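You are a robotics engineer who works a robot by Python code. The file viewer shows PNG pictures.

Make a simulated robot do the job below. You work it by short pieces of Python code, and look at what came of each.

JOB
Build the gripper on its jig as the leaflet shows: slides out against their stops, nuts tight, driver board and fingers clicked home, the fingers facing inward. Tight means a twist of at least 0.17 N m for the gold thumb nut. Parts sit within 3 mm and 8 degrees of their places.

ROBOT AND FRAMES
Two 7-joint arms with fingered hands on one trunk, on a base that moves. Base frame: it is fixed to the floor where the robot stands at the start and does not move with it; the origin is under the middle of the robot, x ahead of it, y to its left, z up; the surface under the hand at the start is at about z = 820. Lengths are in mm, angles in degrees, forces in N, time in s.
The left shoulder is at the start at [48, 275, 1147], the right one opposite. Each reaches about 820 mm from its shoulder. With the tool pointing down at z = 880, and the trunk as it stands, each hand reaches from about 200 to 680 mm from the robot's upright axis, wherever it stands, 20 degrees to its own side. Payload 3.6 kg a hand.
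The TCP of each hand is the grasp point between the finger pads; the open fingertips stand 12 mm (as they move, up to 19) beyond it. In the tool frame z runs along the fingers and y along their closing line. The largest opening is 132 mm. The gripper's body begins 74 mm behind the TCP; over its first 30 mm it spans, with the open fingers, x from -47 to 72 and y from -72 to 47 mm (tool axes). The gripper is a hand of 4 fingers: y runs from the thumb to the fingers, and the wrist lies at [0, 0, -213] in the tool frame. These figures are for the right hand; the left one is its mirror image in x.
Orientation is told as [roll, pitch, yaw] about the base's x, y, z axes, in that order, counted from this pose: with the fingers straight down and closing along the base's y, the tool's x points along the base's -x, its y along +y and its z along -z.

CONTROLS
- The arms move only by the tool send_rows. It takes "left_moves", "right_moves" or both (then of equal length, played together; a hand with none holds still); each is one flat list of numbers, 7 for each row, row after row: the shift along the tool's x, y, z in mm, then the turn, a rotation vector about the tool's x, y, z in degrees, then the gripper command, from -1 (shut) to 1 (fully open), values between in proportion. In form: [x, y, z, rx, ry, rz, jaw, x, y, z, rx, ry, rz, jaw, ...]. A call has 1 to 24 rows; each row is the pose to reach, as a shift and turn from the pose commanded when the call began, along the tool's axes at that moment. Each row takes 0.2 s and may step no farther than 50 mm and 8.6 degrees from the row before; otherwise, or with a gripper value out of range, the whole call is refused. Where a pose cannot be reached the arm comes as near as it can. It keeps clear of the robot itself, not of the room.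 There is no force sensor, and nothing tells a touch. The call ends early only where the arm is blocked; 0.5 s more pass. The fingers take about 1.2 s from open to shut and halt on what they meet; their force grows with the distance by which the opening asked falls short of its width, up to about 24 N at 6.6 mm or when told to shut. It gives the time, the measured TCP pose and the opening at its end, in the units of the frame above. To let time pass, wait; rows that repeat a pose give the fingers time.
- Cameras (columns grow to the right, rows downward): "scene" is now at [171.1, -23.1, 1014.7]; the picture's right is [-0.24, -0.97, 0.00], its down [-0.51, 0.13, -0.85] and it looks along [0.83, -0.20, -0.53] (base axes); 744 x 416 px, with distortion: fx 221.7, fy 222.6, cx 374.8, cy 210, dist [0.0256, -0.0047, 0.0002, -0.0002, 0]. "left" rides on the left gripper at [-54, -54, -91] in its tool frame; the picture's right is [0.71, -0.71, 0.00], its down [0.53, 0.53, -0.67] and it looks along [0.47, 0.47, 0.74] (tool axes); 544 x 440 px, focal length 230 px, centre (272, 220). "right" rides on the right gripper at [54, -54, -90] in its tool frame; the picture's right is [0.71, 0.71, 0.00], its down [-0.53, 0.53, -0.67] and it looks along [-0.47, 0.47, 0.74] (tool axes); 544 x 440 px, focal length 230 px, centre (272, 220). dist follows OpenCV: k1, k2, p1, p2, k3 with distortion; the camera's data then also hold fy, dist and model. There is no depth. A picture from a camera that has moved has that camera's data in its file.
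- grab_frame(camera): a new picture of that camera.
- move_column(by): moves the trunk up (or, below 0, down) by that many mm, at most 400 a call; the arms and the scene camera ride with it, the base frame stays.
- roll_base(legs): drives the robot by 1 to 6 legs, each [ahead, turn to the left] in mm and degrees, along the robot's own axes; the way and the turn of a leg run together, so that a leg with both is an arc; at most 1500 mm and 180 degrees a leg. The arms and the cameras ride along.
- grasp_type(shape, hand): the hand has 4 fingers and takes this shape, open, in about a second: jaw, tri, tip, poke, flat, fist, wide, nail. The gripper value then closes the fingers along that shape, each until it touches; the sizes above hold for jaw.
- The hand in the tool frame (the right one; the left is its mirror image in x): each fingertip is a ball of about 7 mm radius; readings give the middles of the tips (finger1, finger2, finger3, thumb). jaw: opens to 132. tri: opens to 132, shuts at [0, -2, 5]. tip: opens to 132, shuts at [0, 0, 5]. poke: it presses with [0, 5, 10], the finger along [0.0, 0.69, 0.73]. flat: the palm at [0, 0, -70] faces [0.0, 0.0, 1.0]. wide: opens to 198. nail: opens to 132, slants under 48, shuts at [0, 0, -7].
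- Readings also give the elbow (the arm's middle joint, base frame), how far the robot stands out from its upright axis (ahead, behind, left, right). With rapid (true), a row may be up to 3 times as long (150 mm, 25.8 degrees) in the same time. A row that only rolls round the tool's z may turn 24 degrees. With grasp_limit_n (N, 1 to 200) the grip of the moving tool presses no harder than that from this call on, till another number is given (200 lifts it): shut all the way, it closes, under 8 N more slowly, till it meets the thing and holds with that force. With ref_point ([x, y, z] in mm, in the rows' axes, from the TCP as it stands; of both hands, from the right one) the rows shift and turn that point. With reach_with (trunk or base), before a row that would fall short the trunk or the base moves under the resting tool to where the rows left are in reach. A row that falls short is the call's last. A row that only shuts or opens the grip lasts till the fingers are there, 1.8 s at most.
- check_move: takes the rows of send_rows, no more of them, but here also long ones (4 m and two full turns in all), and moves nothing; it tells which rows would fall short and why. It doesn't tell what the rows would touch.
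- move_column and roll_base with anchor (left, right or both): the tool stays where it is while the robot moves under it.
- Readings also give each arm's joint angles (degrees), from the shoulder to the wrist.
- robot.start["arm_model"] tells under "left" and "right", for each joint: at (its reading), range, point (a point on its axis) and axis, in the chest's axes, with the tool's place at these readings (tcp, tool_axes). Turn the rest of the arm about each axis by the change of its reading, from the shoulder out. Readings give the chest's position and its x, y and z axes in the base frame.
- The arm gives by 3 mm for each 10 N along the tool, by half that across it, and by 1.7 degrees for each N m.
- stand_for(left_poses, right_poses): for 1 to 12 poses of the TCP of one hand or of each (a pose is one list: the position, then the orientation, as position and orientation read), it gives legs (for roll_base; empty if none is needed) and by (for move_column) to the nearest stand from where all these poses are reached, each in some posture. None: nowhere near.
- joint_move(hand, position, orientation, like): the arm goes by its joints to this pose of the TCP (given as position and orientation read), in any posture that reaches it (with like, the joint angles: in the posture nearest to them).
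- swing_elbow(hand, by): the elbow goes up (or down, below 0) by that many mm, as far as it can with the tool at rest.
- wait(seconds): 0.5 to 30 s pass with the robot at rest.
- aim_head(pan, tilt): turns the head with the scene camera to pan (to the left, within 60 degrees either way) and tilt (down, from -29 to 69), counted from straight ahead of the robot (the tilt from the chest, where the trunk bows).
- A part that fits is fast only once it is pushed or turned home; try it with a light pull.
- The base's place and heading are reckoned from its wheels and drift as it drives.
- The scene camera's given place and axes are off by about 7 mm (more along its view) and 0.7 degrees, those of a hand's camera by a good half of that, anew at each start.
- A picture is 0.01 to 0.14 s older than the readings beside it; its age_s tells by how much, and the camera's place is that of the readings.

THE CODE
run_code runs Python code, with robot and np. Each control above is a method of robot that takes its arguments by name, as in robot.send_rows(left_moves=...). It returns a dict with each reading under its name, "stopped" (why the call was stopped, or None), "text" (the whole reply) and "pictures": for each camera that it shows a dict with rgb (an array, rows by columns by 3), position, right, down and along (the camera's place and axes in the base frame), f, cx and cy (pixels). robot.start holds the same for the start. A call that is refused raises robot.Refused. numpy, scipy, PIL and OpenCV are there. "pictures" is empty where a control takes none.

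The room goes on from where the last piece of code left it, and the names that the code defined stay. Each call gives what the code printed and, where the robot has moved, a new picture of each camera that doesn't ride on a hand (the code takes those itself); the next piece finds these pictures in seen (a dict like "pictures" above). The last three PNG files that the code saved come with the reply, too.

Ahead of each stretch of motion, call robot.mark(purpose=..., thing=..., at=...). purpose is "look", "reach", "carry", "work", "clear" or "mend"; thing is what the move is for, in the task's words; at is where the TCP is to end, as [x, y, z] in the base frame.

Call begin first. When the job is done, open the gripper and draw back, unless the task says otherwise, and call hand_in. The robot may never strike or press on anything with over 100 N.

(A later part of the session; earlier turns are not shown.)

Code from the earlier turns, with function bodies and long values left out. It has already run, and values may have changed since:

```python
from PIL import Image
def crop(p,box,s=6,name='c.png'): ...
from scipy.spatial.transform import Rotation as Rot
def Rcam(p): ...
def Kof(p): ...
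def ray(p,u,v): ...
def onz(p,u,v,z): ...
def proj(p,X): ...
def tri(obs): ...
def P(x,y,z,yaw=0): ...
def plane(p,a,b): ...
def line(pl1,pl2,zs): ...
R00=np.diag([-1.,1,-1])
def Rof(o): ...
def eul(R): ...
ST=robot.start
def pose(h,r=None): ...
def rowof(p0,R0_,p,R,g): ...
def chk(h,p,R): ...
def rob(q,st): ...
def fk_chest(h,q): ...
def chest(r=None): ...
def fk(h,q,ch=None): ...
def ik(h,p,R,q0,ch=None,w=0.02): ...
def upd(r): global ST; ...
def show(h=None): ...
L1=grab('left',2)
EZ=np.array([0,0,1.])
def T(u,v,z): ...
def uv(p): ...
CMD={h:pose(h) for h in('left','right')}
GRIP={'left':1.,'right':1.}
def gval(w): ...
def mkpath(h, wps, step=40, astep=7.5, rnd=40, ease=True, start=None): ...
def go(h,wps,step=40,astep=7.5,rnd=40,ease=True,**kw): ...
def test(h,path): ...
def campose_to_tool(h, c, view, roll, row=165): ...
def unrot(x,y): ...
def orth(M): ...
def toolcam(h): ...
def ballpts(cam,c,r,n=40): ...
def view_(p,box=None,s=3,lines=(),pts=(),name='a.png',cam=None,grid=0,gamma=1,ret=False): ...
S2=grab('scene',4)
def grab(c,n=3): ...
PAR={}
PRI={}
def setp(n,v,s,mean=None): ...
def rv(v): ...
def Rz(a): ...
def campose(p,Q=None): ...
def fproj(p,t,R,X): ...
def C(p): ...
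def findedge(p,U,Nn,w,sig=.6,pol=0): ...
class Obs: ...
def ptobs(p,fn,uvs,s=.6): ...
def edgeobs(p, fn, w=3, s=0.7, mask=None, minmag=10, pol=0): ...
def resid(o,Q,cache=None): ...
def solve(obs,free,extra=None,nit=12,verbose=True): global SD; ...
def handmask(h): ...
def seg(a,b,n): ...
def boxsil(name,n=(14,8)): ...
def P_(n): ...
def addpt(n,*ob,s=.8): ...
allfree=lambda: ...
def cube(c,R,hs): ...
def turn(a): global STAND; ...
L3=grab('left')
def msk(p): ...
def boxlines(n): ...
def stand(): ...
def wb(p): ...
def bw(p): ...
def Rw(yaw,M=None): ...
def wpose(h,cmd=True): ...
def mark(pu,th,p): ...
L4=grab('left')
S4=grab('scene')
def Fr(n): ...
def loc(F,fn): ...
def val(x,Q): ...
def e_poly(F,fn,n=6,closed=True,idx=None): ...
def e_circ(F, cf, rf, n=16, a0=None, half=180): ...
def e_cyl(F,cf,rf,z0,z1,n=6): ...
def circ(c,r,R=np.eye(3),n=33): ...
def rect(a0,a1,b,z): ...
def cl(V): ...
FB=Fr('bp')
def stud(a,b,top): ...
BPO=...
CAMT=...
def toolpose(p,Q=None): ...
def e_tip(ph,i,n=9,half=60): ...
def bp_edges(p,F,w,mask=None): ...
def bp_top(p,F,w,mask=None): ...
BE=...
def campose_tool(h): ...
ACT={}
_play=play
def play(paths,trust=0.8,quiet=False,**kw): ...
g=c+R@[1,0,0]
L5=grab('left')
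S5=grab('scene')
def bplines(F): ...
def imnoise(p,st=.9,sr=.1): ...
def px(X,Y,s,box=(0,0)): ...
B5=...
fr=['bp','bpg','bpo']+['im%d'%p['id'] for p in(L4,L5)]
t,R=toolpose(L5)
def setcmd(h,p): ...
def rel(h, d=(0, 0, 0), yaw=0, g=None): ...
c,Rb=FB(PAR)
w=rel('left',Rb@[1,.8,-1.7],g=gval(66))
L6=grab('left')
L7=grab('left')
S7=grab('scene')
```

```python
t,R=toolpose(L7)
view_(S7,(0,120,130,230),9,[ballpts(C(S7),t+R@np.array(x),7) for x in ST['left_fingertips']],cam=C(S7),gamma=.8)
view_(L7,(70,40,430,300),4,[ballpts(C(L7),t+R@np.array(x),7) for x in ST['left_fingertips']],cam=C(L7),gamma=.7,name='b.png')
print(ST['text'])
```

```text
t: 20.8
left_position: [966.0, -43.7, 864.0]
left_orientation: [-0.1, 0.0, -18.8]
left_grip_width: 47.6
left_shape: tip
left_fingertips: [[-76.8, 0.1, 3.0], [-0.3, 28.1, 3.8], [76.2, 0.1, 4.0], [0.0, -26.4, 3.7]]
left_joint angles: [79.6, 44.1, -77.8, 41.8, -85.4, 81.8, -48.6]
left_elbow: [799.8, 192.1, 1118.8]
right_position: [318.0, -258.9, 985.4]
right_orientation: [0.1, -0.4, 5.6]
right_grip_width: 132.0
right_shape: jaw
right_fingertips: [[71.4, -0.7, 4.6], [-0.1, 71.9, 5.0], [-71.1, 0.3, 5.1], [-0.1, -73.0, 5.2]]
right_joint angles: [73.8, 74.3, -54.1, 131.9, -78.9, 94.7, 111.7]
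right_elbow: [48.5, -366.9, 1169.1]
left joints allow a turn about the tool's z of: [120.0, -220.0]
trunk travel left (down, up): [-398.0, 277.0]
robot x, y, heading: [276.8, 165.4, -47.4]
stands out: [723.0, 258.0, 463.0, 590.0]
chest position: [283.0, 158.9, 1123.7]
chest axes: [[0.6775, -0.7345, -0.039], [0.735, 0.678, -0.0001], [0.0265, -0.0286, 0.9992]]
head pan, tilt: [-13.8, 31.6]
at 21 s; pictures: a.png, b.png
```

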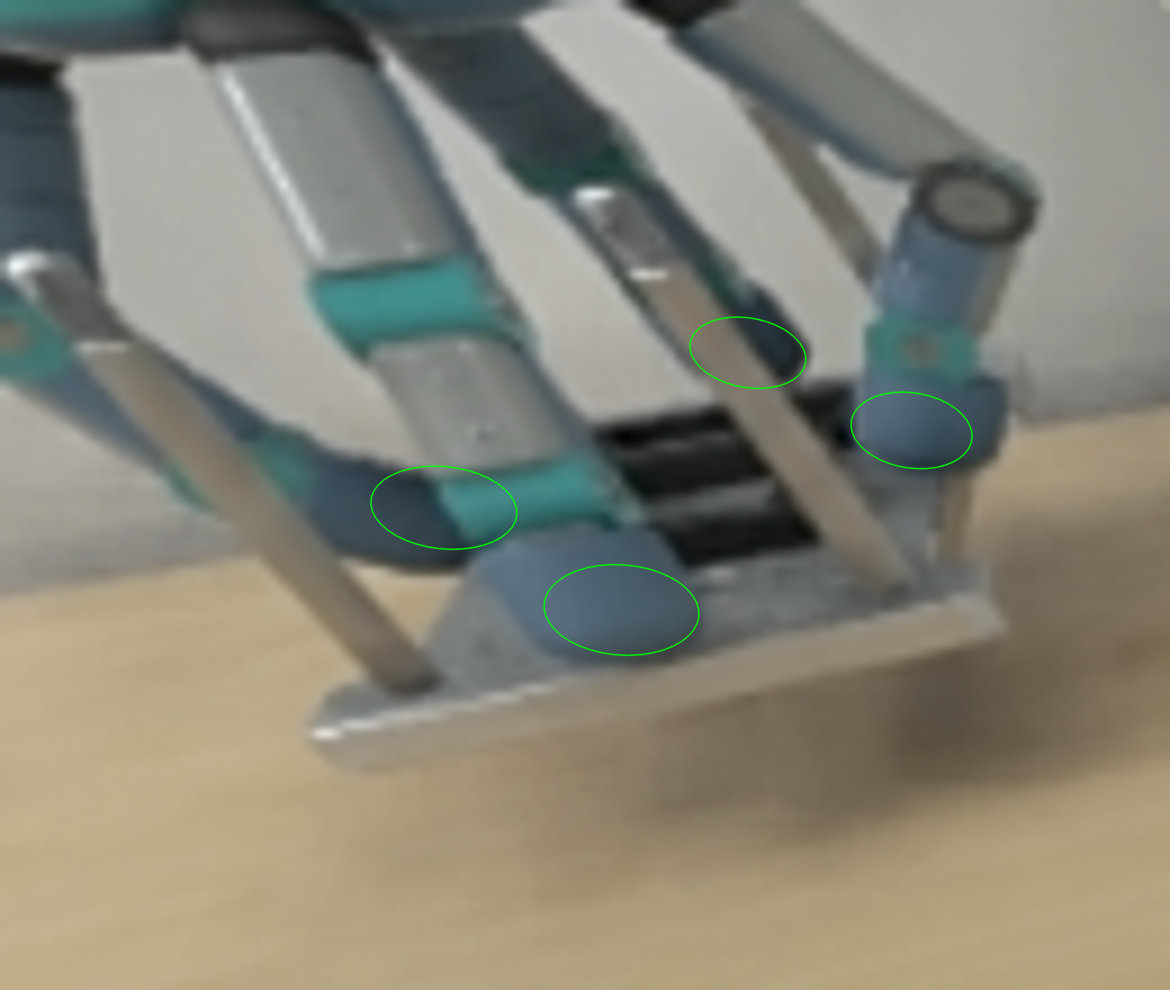

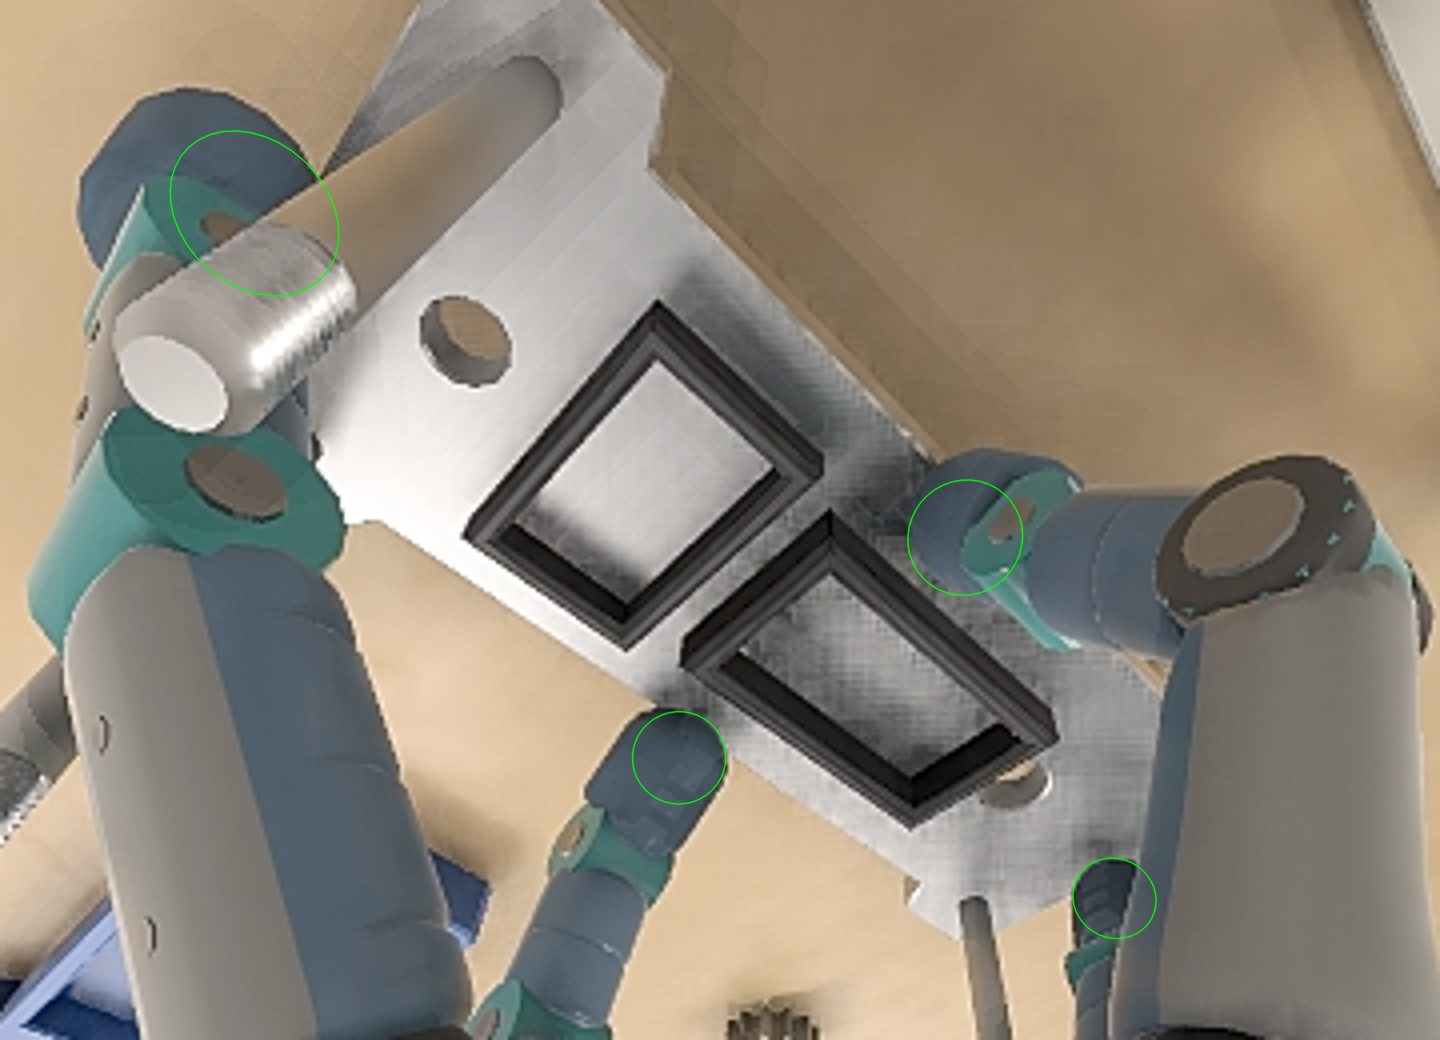

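```python
def Fh(n,ph):
    # part frame held in the tool of hand picture ph; params: place in tool axes, then yaw, tilts
    def F(Q):
        t,R=toolpose(ph,Q);v=Q[n];return t+R@v[:3],R@R00.T@rv([v[4],v[5],0])@Rz(v[3])
    return F
setp('bph',[0,0,9,0,0,0],[5,5,5,5,8,8]);imnoise(L7);imnoise(L6)
def fit_bph(p,pts):
    F=Fh('bph',p)
    o=[ptobs(p,loc(F,k),[q],s) for k,q,s in pts]
    if o: solve(o,['bph'],verbose=False)
    for w in(3,2):
        e=bp_top(p,F,w)[:1]+[edgeobs(p,e_cyl(F,stud(1,-1,0),lambda Q:Q['bpo'][2],3,50,8),w+1),edgeobs(p,e_cyl(F,stud(-1,1,0),lambda Q:Q['bpo'][2],3,30,6),w),
           edgeobs(p,e_poly(F,lambda Q:[[-50,Q['bpo'][1],0],[-20,Q['bpo'][1],0]],6,False),w),edgeobs(p,e_poly(F,lambda Q:[[15,Q['bpo'][1],0],[50,Q['bpo'][1],0]],6,False),w),
           edgeobs(p,e_circ(F,lambda Q:[Q['bpg'][4],0,0],lambda Q:Q['bpo'][4],8,180,70),w,minmag=20)]
        solve(o+e,['bph'],verbose=w==2)
    return F
F7=fit_bph(L7,[(stud(1,-1,1),px(283,339,2.5),1.5),(stud(1,1,1),px(107,662,2.5),1.5),(lambda Q:[Q['bpg'][3],0,0],px(465.5,312.5,2.5),.6),(stud(-1,1,0),px(783,667,2.5),1)])
view_(L7,(20,0,420,300),3,bplines(F7),cam=C(L7),gamma=.8)
c,R=F7(PAR);print(uv(c),R[:,2])
```

```text
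bph [ 1.66 -1.38  8.51 -0.12 -0.56 -1.09] +- [0.07 0.14 0.23 0.1  0.21 0.13]
[921.71 290.73 856.3 ] [-0.01  0.02  1.  ]
at 21 s; pictures: a.png
```

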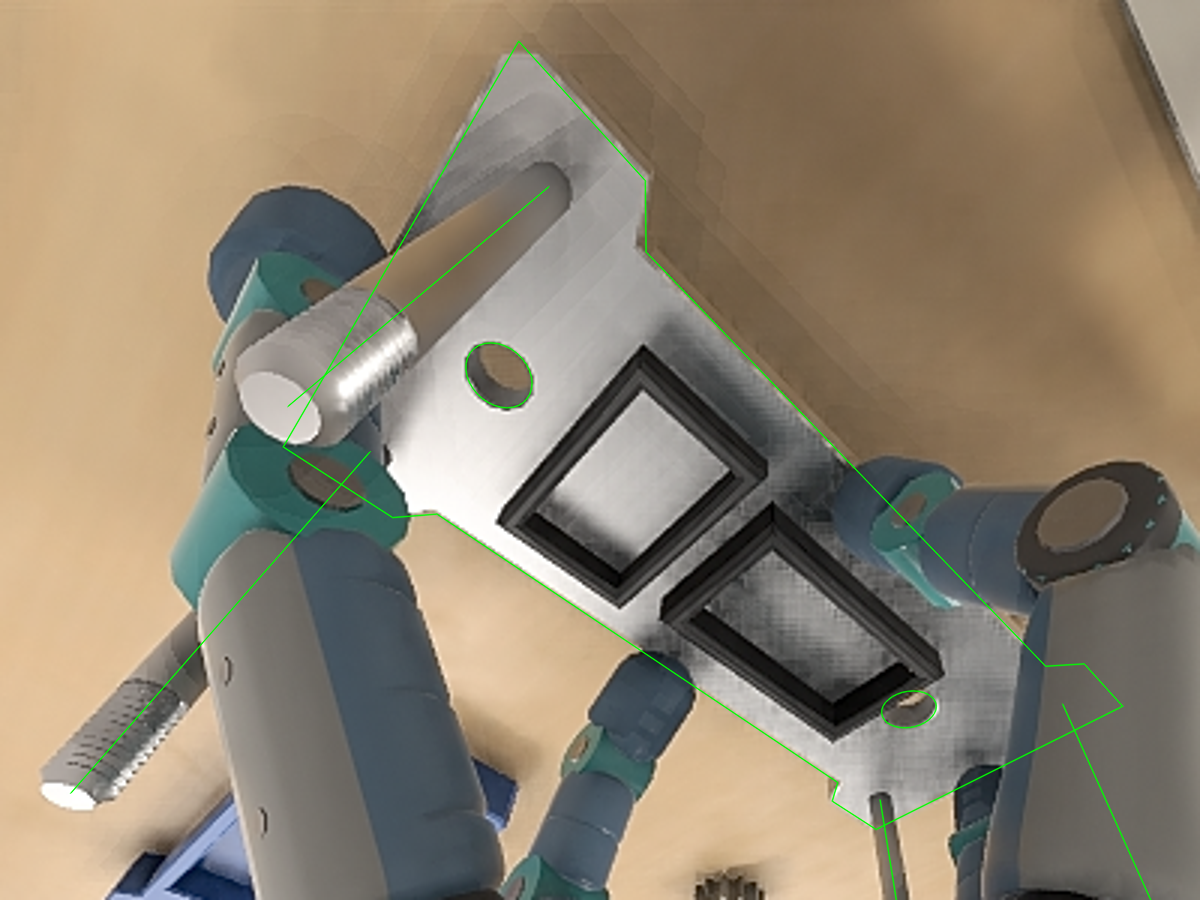

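```python
J=PAR['jig'];JY=J[2]+90
pR,pL=PAR['p_pinR'],PAR['p_pinL'];print(uv(pR),uv(pL),np.degrees(np.arctan2(*(pL-pR)[1::-1])),np.linalg.norm(pL-pR))
tgt=np.r_[J[:2],872]
path=mkpath('left',[(wb(T(900,292,880)),),(wb(T(730,275,884)),Rw(-10)),(wb(T(575,195,882)),Rw(JY-8)),(wb(tgt),Rw(JY))],step=26,astep=5.5,rnd=60)
t=test('left',path);print(t,len(path))
if 'every' in t:
    mark('carry','base plate with studs',wb(tgt))
    play({'left':path});print(ST['left_fingertips'])
    upd(robot.aim_head(pan=55,tilt=36))
    L8=grab('left');S8=grab('scene');imnoise(L8);imnoise(S8)
    view_(L8,(0,0,544,330),2.5,bplines(Fh('bph',L8))+boxlines('jig'),[pR,pL],cam=C(L8))
```

```text
[551.25 140.92 840.26] [550.53 242.19 840.4 ] 70.40880539341771 101.27182293423279
every row is in reach 24
left t 26.0 uvz [551.8 182.8 870.2] eul [-0.1 -0.  69.5] err(uvz) cam [ 0.2 -2.2 -1.8] read [-0.3 -1.9 -2.3] [-0.  -0.1 -0.1] w 47.6 q [ 84  42 -82 121 -96  81 123]
[[-76.8, 0.1, 3.0], [-0.3, 28.1, 3.8], [76.2, 0.1, 4.0], [0.0, -26.4, 3.7]]
at 28 s; pictures: scene, a.png
```

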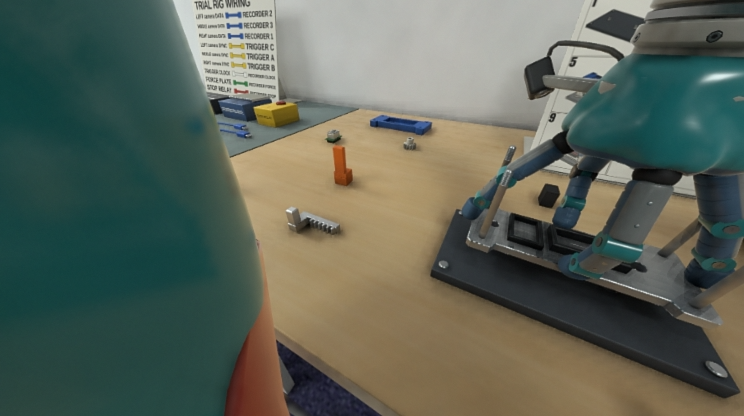

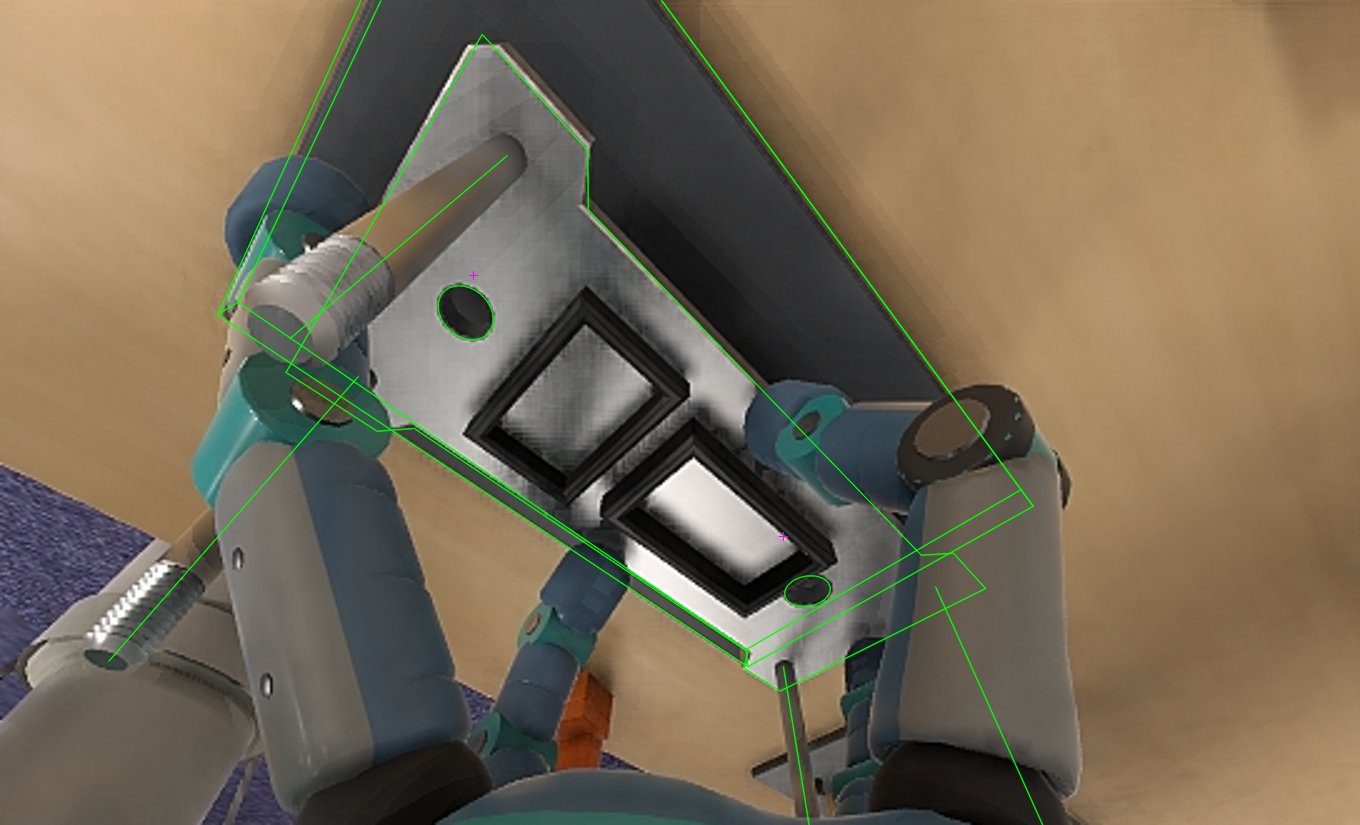

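```python
def FJ(Q): j=Q['jig'];return np.array([j[0],j[1],j[5]]),Rz(j[2]+90)
def cyl_lines(F,c0,r,z0,z1):
    c,R=F(PAR);return [circ(c+R@[c0[0],c0[1],z],r,R) for z in(z0,z1)]
pins=cyl_lines(FJ,(58,0),4,0,8)+cyl_lines(FJ,(-44,0),5,0,8)
def tile(ims,name='a.png',cols=None):
    cols=cols or len(ims);h=max(i.shape[0] for i in ims);w=max(i.shape[1] for i in ims);rows=-(-len(ims)//cols);M=np.zeros((rows*h,cols*w,3),np.uint8)
    for k,i in enumerate(ims): M[(k//cols)*h:(k//cols)*h+i.shape[0],(k%cols)*w:(k%cols)*w+i.shape[1]]=i
    Image.fromarray(M).save(name)
def around(p,X,hw,s,lines=(),pts=(),gamma=.7,grid=0,hh=None):
    q=proj(C(p),X)[0].round();hh=hh or hw;return view_(p,(q[0]-hw,q[1]-hh,q[0]+hw,q[1]+hh),s,lines,pts,cam=C(p),gamma=gamma,grid=grid,ret=True)
c,R=FJ(PAR)
tile([around(p,c+R@[a,0,4],16,10,pins) for a in(58,-44) for p in(S4,S2,L3,L1)],cols=4)
F8=fit_bph(L8,[(stud(1,-1,1),px(279,335,2.5),2)])
view_(S8,(420,130,744,416),4.5,bplines(F8)+boxlines('jig'),cam=C(S8),name='b.png',grid=20)
```

```text
bph [ 1.71 -1.39  8.56  0.07 -0.75 -0.69] +- [0.07 0.15 0.26 0.1  0.23 0.14]
at 28 s; pictures: a.png, b.png
```

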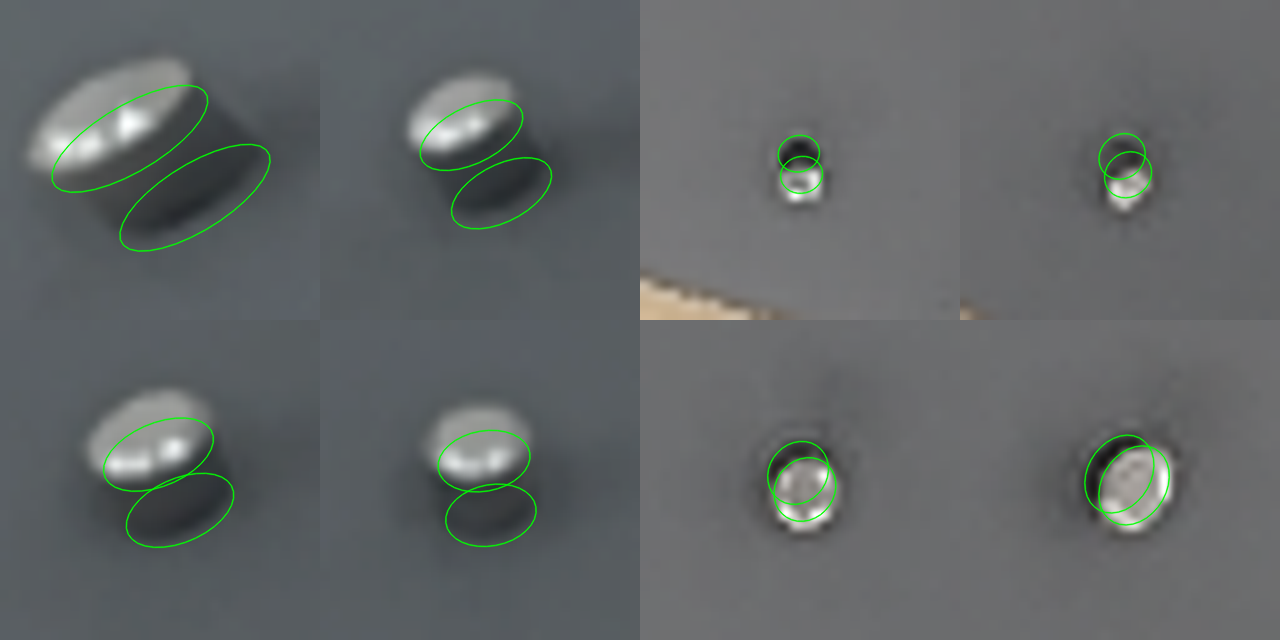

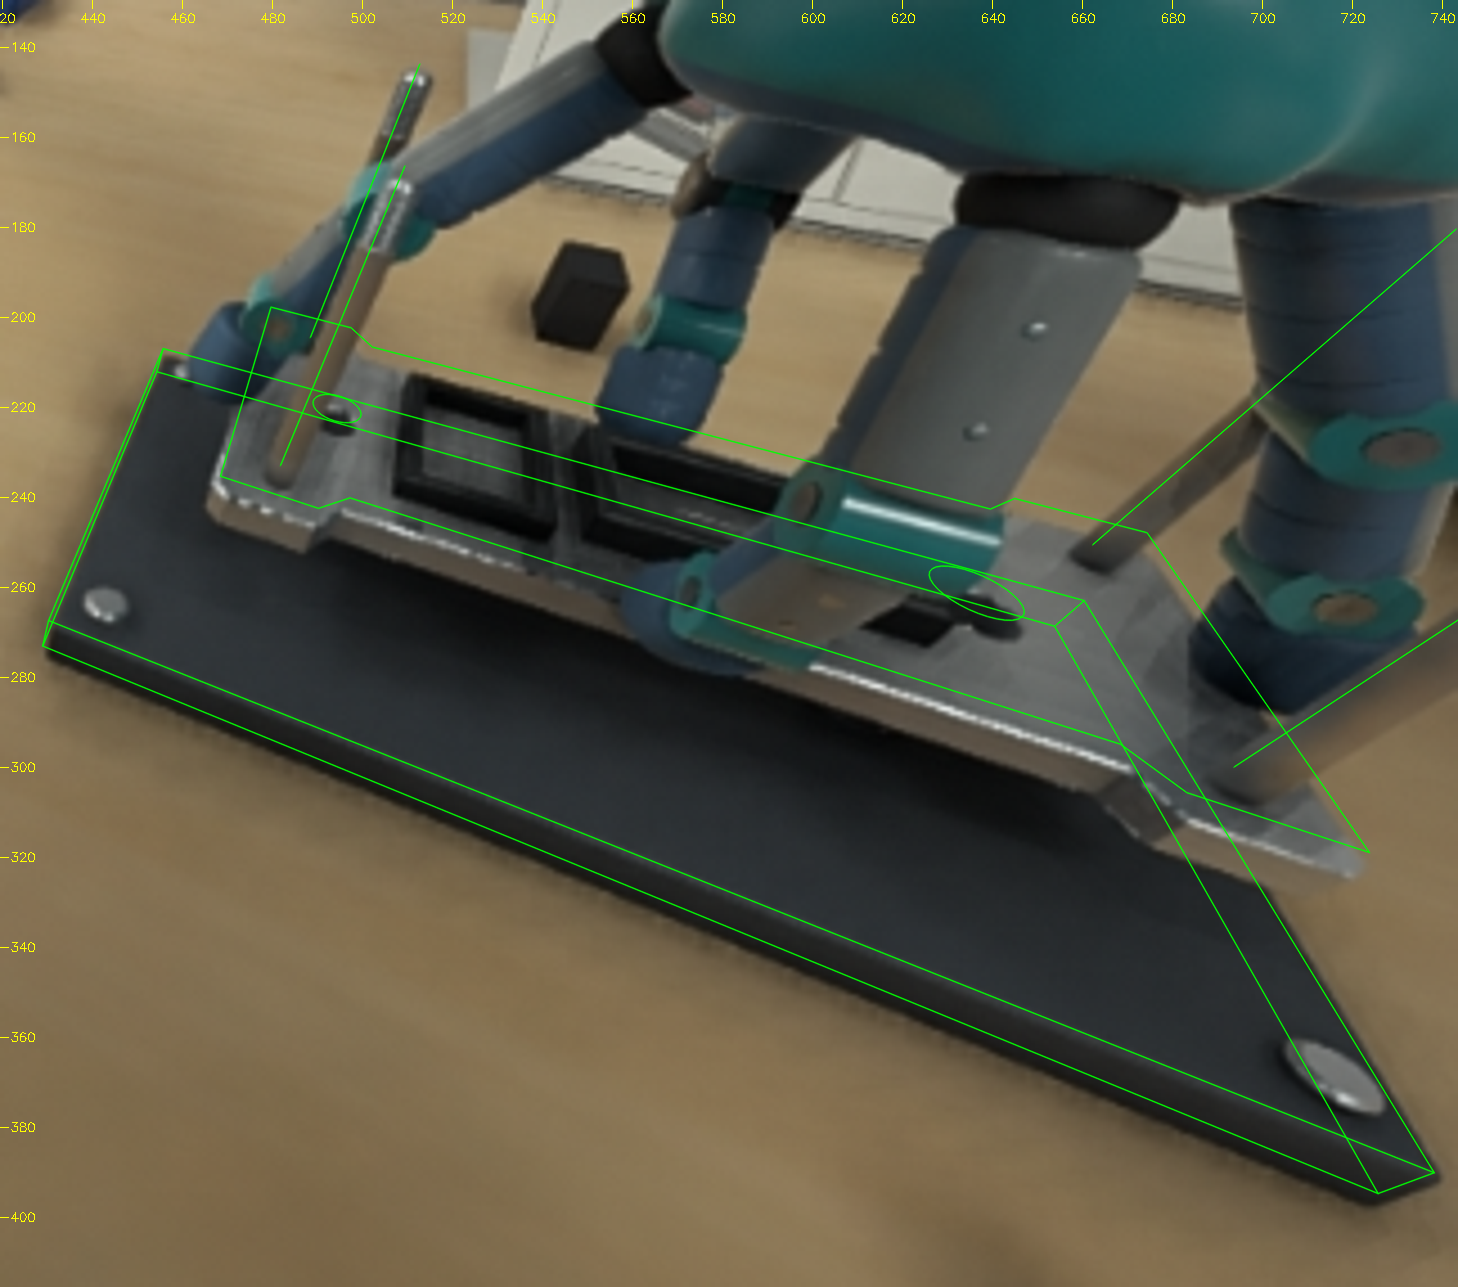

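```python
def jigedges(p,w,sides,n=10,minmag=14):
    # sides: list of (side,lo,hi); side 0 far,1 left,2 near,3 right; silhouettes only
    out=[]
    for sd,lo,hi in sides:
        def fn(Q,t,sd=sd,lo=lo,hi=hi):
            x,y,yaw,L,W,zt=Q['jig'];Z=Rz(yaw);c=np.array([x,y,0]);cs=[c+Z@np.array([a*W/2,b*L/2,0]) for a,b in((1,-1),(1,1),(-1,1),(-1,-1))]
            a,b=cs[sd],cs[(sd+1)%4];z=Q['table'][0] if np.cross(b-a,EZ)@(t-a)>0 else zt
            return seg(a+(b-a)*lo+z*EZ,a+(b-a)*hi+z*EZ,n)
        out.append(edgeobs(p,fn,w,minmag=minmag))
    return out
bx=(420,130)
o8=[ptobs(S8,loc(F8,k),[px(*q,4.5,bx)],s) for k,q,s in [(stud(1,-1,1),(418,76),.7),(stud(1,1,1),(400,185),.7),(stud(1,1,0),(281,478),.7),(stud(-1,-1,0),(1094,559),1.),(stud(-1,1,0),(1240,787),1.2),(lambda Q:[Q['bpg'][3],0,0],(338,422),.7)]]
o8+=[ptobs(S8,P_('sFL'),[px(105,605,4.5,bx)],1),ptobs(S8,P_('sFR'),[px(1334,1076,4.5,bx)],2)]
fr=['im%d'%S8['id'],'im%d'%L8['id']]
for w in(4,2):
    e8=jigedges(S8,w,[(1,0,1),(2,0,1),(3,0,.4)])+jigedges(L8,w,[(0,.25,.7),(1,.3,.55),(2,.4,.7)])
    solve(o8+e8,fr)
print([PAR[k] for k in fr]);print([resid(o,PAR).round(1) for o in o8]);print([(len(o.U),np.mean(resid(o,PAR)).round(1)) for o in e8 if len(o.U)])
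c,R=F8(PAR);cj,Rj=FJ(PAR)
print('plate in jig',Rj.T@(c-cj),Rot.from_matrix(Rj.T@R).as_rotvec(degrees=True))
for a,k in((58,'pinL'),(-44,'pinR')): print(Rj.T@(c+R@[a,0,-6]-cj),Rj.T@(PAR['p_'+k]-cj))
```

```text
[array([ 2.21, -0.1 ,  0.56,  0.05, -0.13,  0.05]), array([ 0.78,  0.56,  0.05,  0.01, -0.01,  0.  ])]
[array([ 0.1, -1.1]), array([ 0.7, -2.4]), array([-0.5, -0.9]), array([ 0.4, -1. ]), array([-0.2, -1.5]), array([-0.5, -1.4]), array([1. , 0.6]), array([-0.2,  1.2])]
[(10, np.float64(-0.2)), (10, np.float64(-0.0)), (9, np.float64(-0.1)), (10, np.float64(0.2)), (9, np.float64(0.1)), (6, np.float64(0.5))]
plate in jig [-3.13 -2.37 31.53] [-0.86 -0.66 -0.13]
[54.93 -2.59 26.2 ] [57.23  1.44 10.12]
[-47.06  -2.37  25.02] [-44.03  -0.05   9.98]
at 28 s; pictures: none, as the robot has not moved
```

```python
setcmd('left',L8)
w=rel('left',Rj@[3.0,1.9,-13.5],yaw=.1)
go('left',[w],step=7,trust=0)
L9=grab('left');S9=grab('scene');imnoise(L9);imnoise(S9)
F9=Fh('bph',L9)
pins=cyl_lines(FJ,(58,0),4,8.5,10)+cyl_lines(FJ,(-44,0),5.5,8.5,10)
e9=jigedges(S9,4,[(1,0,1),(2,0,1),(3,0,.4)])+jigedges(L9,4,[(0,.25,.7),(1,.3,.55),(2,.4,.7)])
solve(e9,['im%d'%S9['id'],'im%d'%L9['id']]);print(PAR['im%d'%S9['id']],PAR['im%d'%L9['id']])
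c,R=F9(PAR);print('plate in jig',Rj.T@(c-cj),Rot.from_matrix(Rj.T@R).as_rotvec(degrees=True))
tile([around(L9,c+R@[a,0,0],22,12,pins,gamma=.6) for a in(58,-44)]+[around(S9,c+R@[a,0,0],22,12,pins+bplines(F9),gamma=.6) for a in(58,-44)],cols=2)
```

```text
left t 28.8 uvz [550.3 186.  856.8] eul [-0.2  0.  69.4] err(uvz) cam [-0.4 -0.6 -0.1] read [ 0.3 -0.8  0.5] [-0. -0. -0.] w 47.6 q [ 82  42 -83 122 -98  80 123]
[ 2.14 -0.    0.47  0.01 -0.1   0.05] [ 0.42  0.05  1.47 -0.    0.03 -0.01]
plate in jig [-0.54 -0.46 19.43] [-0.89 -0.67 -0.07]
at 29 s; pictures: scene, a.png
```

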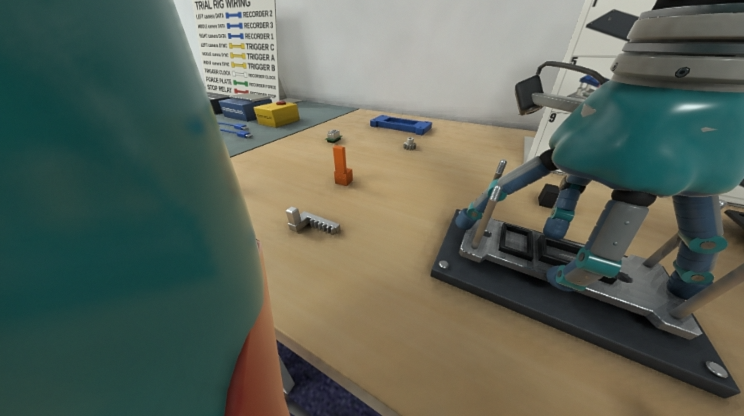

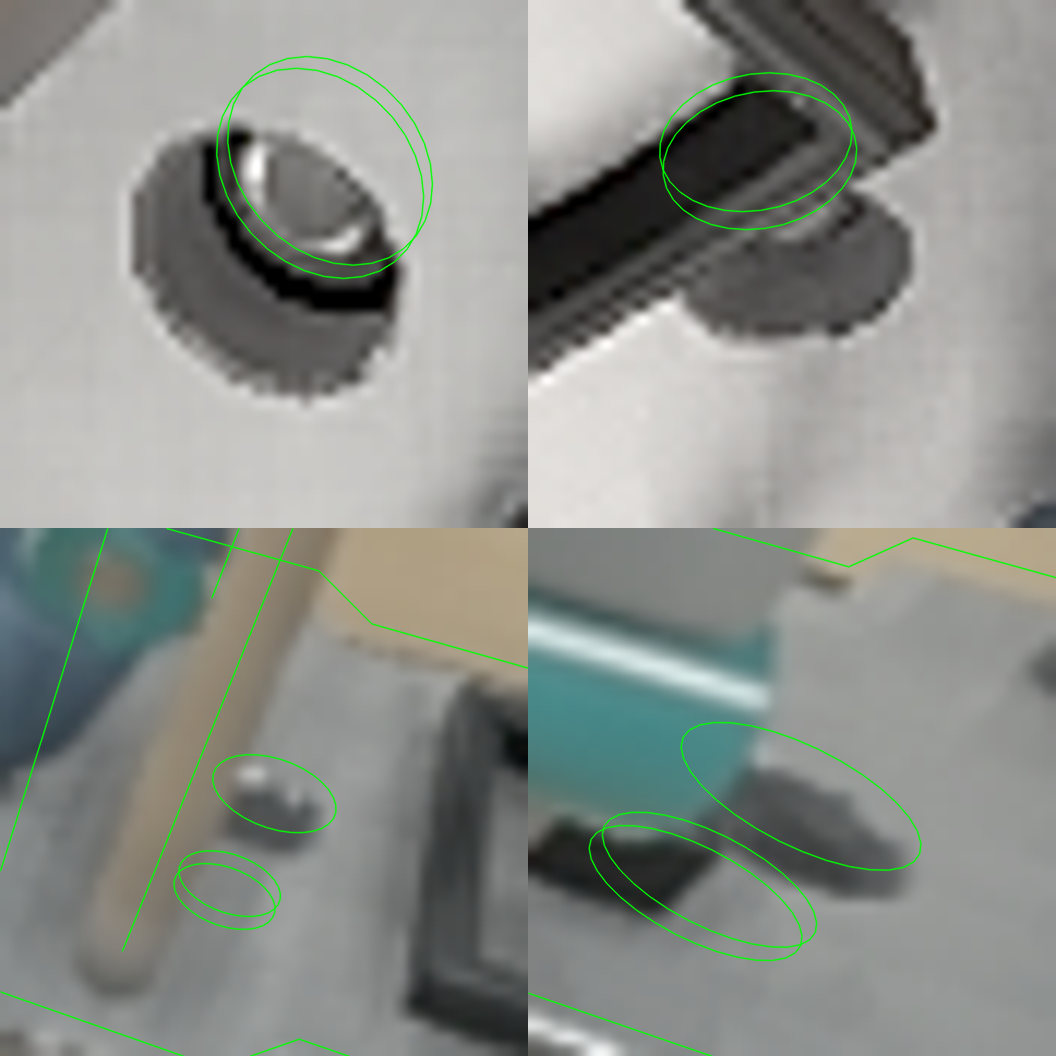

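```python
play({'left':[rel('left',Rj@[.5,.2,-z]) for z in(2,5,8,10.5,12)]},trust=0)
L10=grab('left');S10=grab('scene');imnoise(L10);imnoise(S10)
e9=jigedges(S10,4,[(1,0,1),(2,0,1),(3,0,.4)]);solve(e9,['im%d'%S10['id']])
view_(L10,(100,0,400,300),3.5,cam=C(L10),gamma=.7)
view_(S10,(420,170,744,416),4,bplines(lambda Q:(cj+[0,0,7.3],Rj)),cam=C(S10),name='b.png')
```

```text
left t 29.9 uvz [551.4 186.5 849.2] eul [-0.1  0.2 69.4] err(uvz) cam [ 0.9 -0.5  4.3] read [-0.5 -1.3  3.8] [-0.2  0.1 -0. ] w 48.6 q [ 81  42 -83 121 -99  80 123]
at 30 s; pictures: scene, a.png, b.png
```

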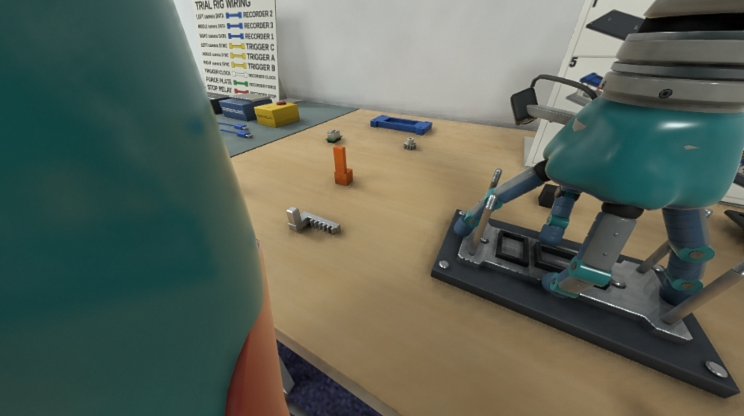

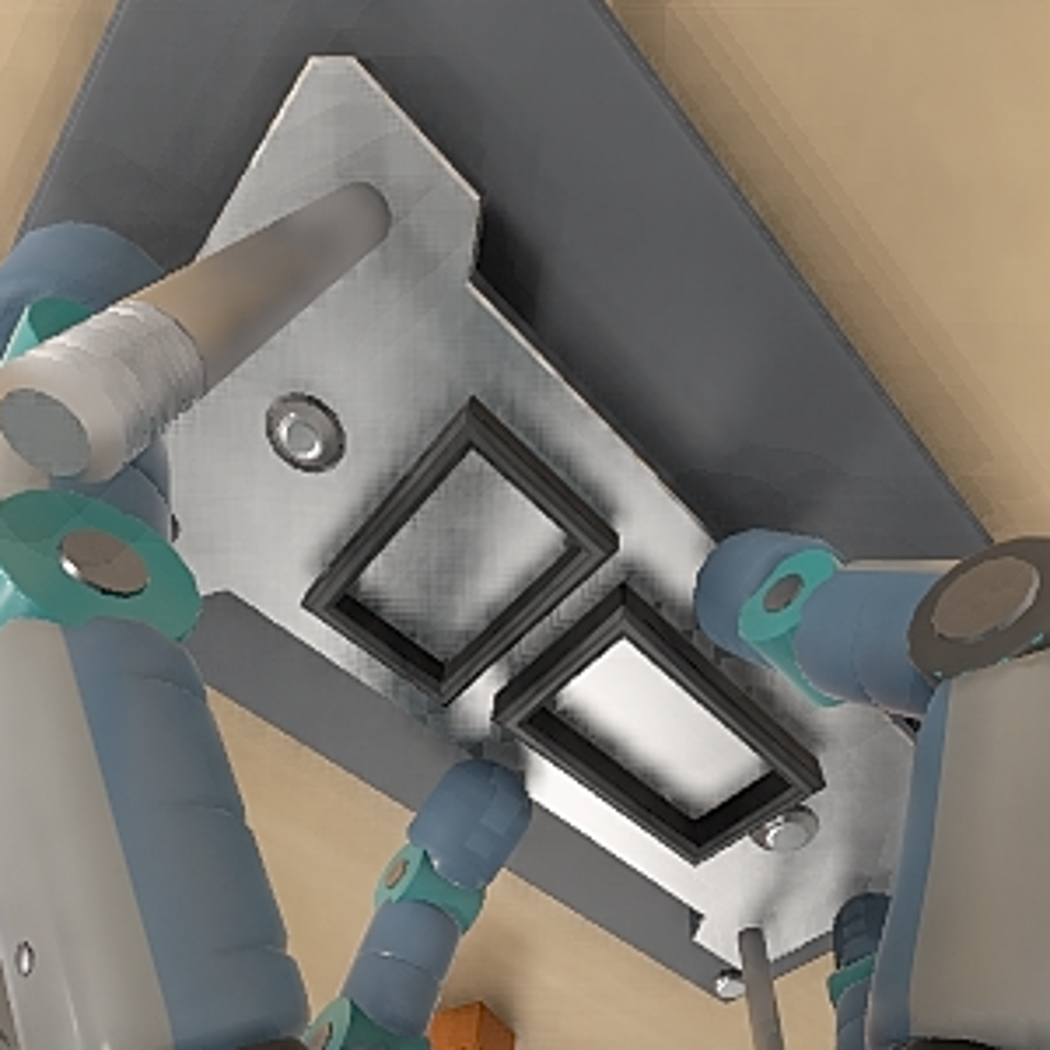

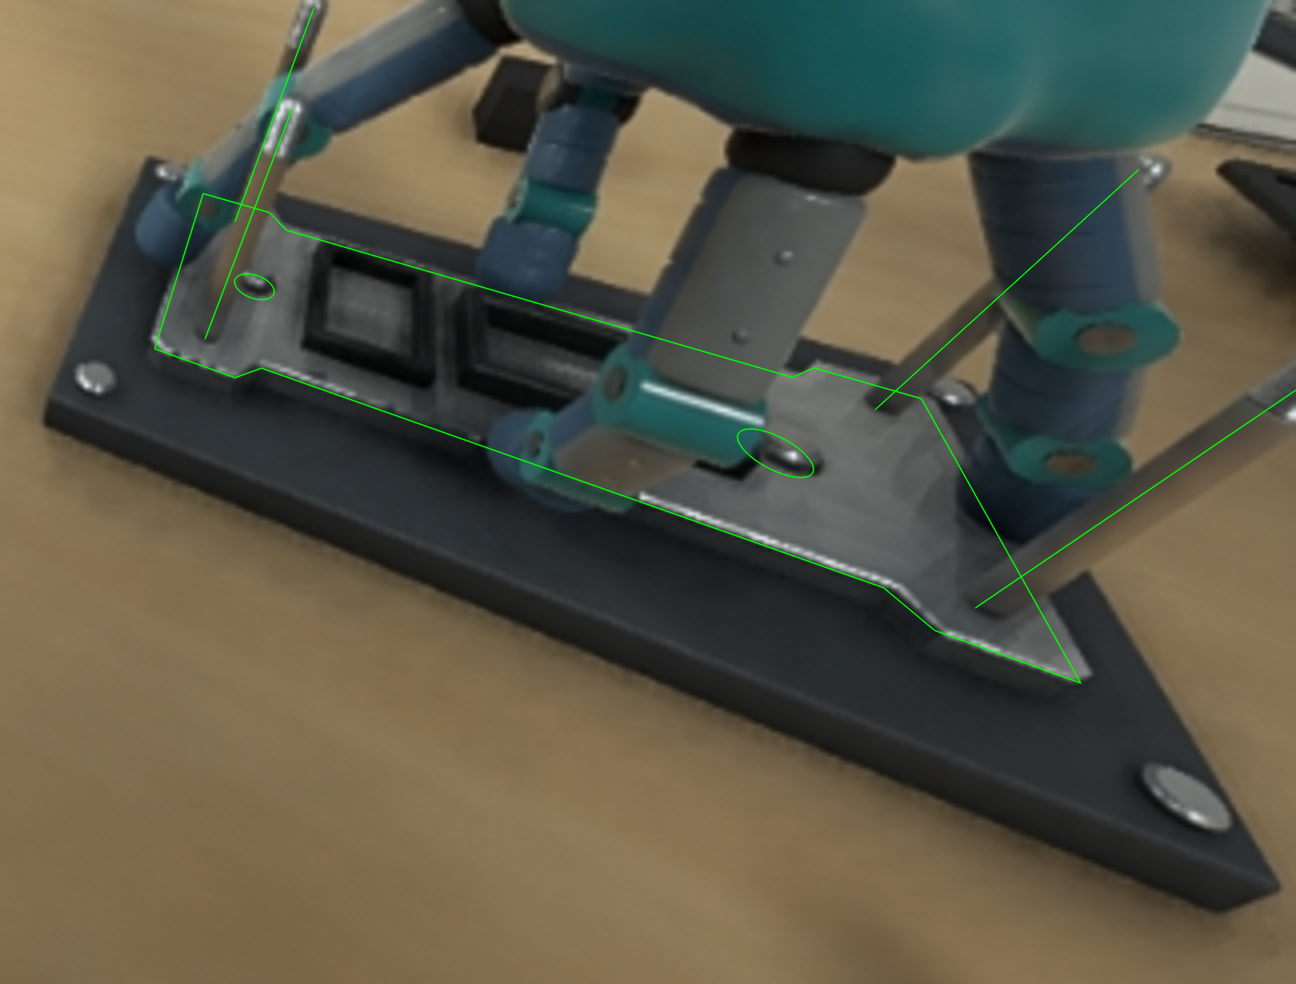

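```python
mark('clear','base plate with studs',wb(T(552,186,935)))
play({'left':[rel('left',[0,0,2],g=gval(70))]+[rel('left',[0,0,z],g=gval(72)) for z in(6,25,55,80,90)]})
L11=grab('left');S11=grab('scene');imnoise(L11);imnoise(S11)
print(ST['left_fingertips'])
view_(L11,(100,0,440,240),4,bplines(lambda Q:(cj+[0,0,7.3],Rj)),cam=C(L11),gamma=.8)
view_(S11,(270,105,440,245),8,name='b.png',grid=10)
```

```text
left t 31.5 uvz [550.1 187.8 934.7] eul [-0.2  0.1 69.4] err(uvz) cam [-0.3  0.8 -0.1] read [-1.7  1.   0. ] [-0.1 -0.  -0. ] w 72.7 q [ 89  45 -75 124 -87  86 123]
[[-96.4, -0.5, -9.8], [0.1, 42.4, 5.9], [95.7, -0.6, -8.8], [-0.5, -42.2, 4.8]]
at 32 s; pictures: scene, a.png, b.png
```

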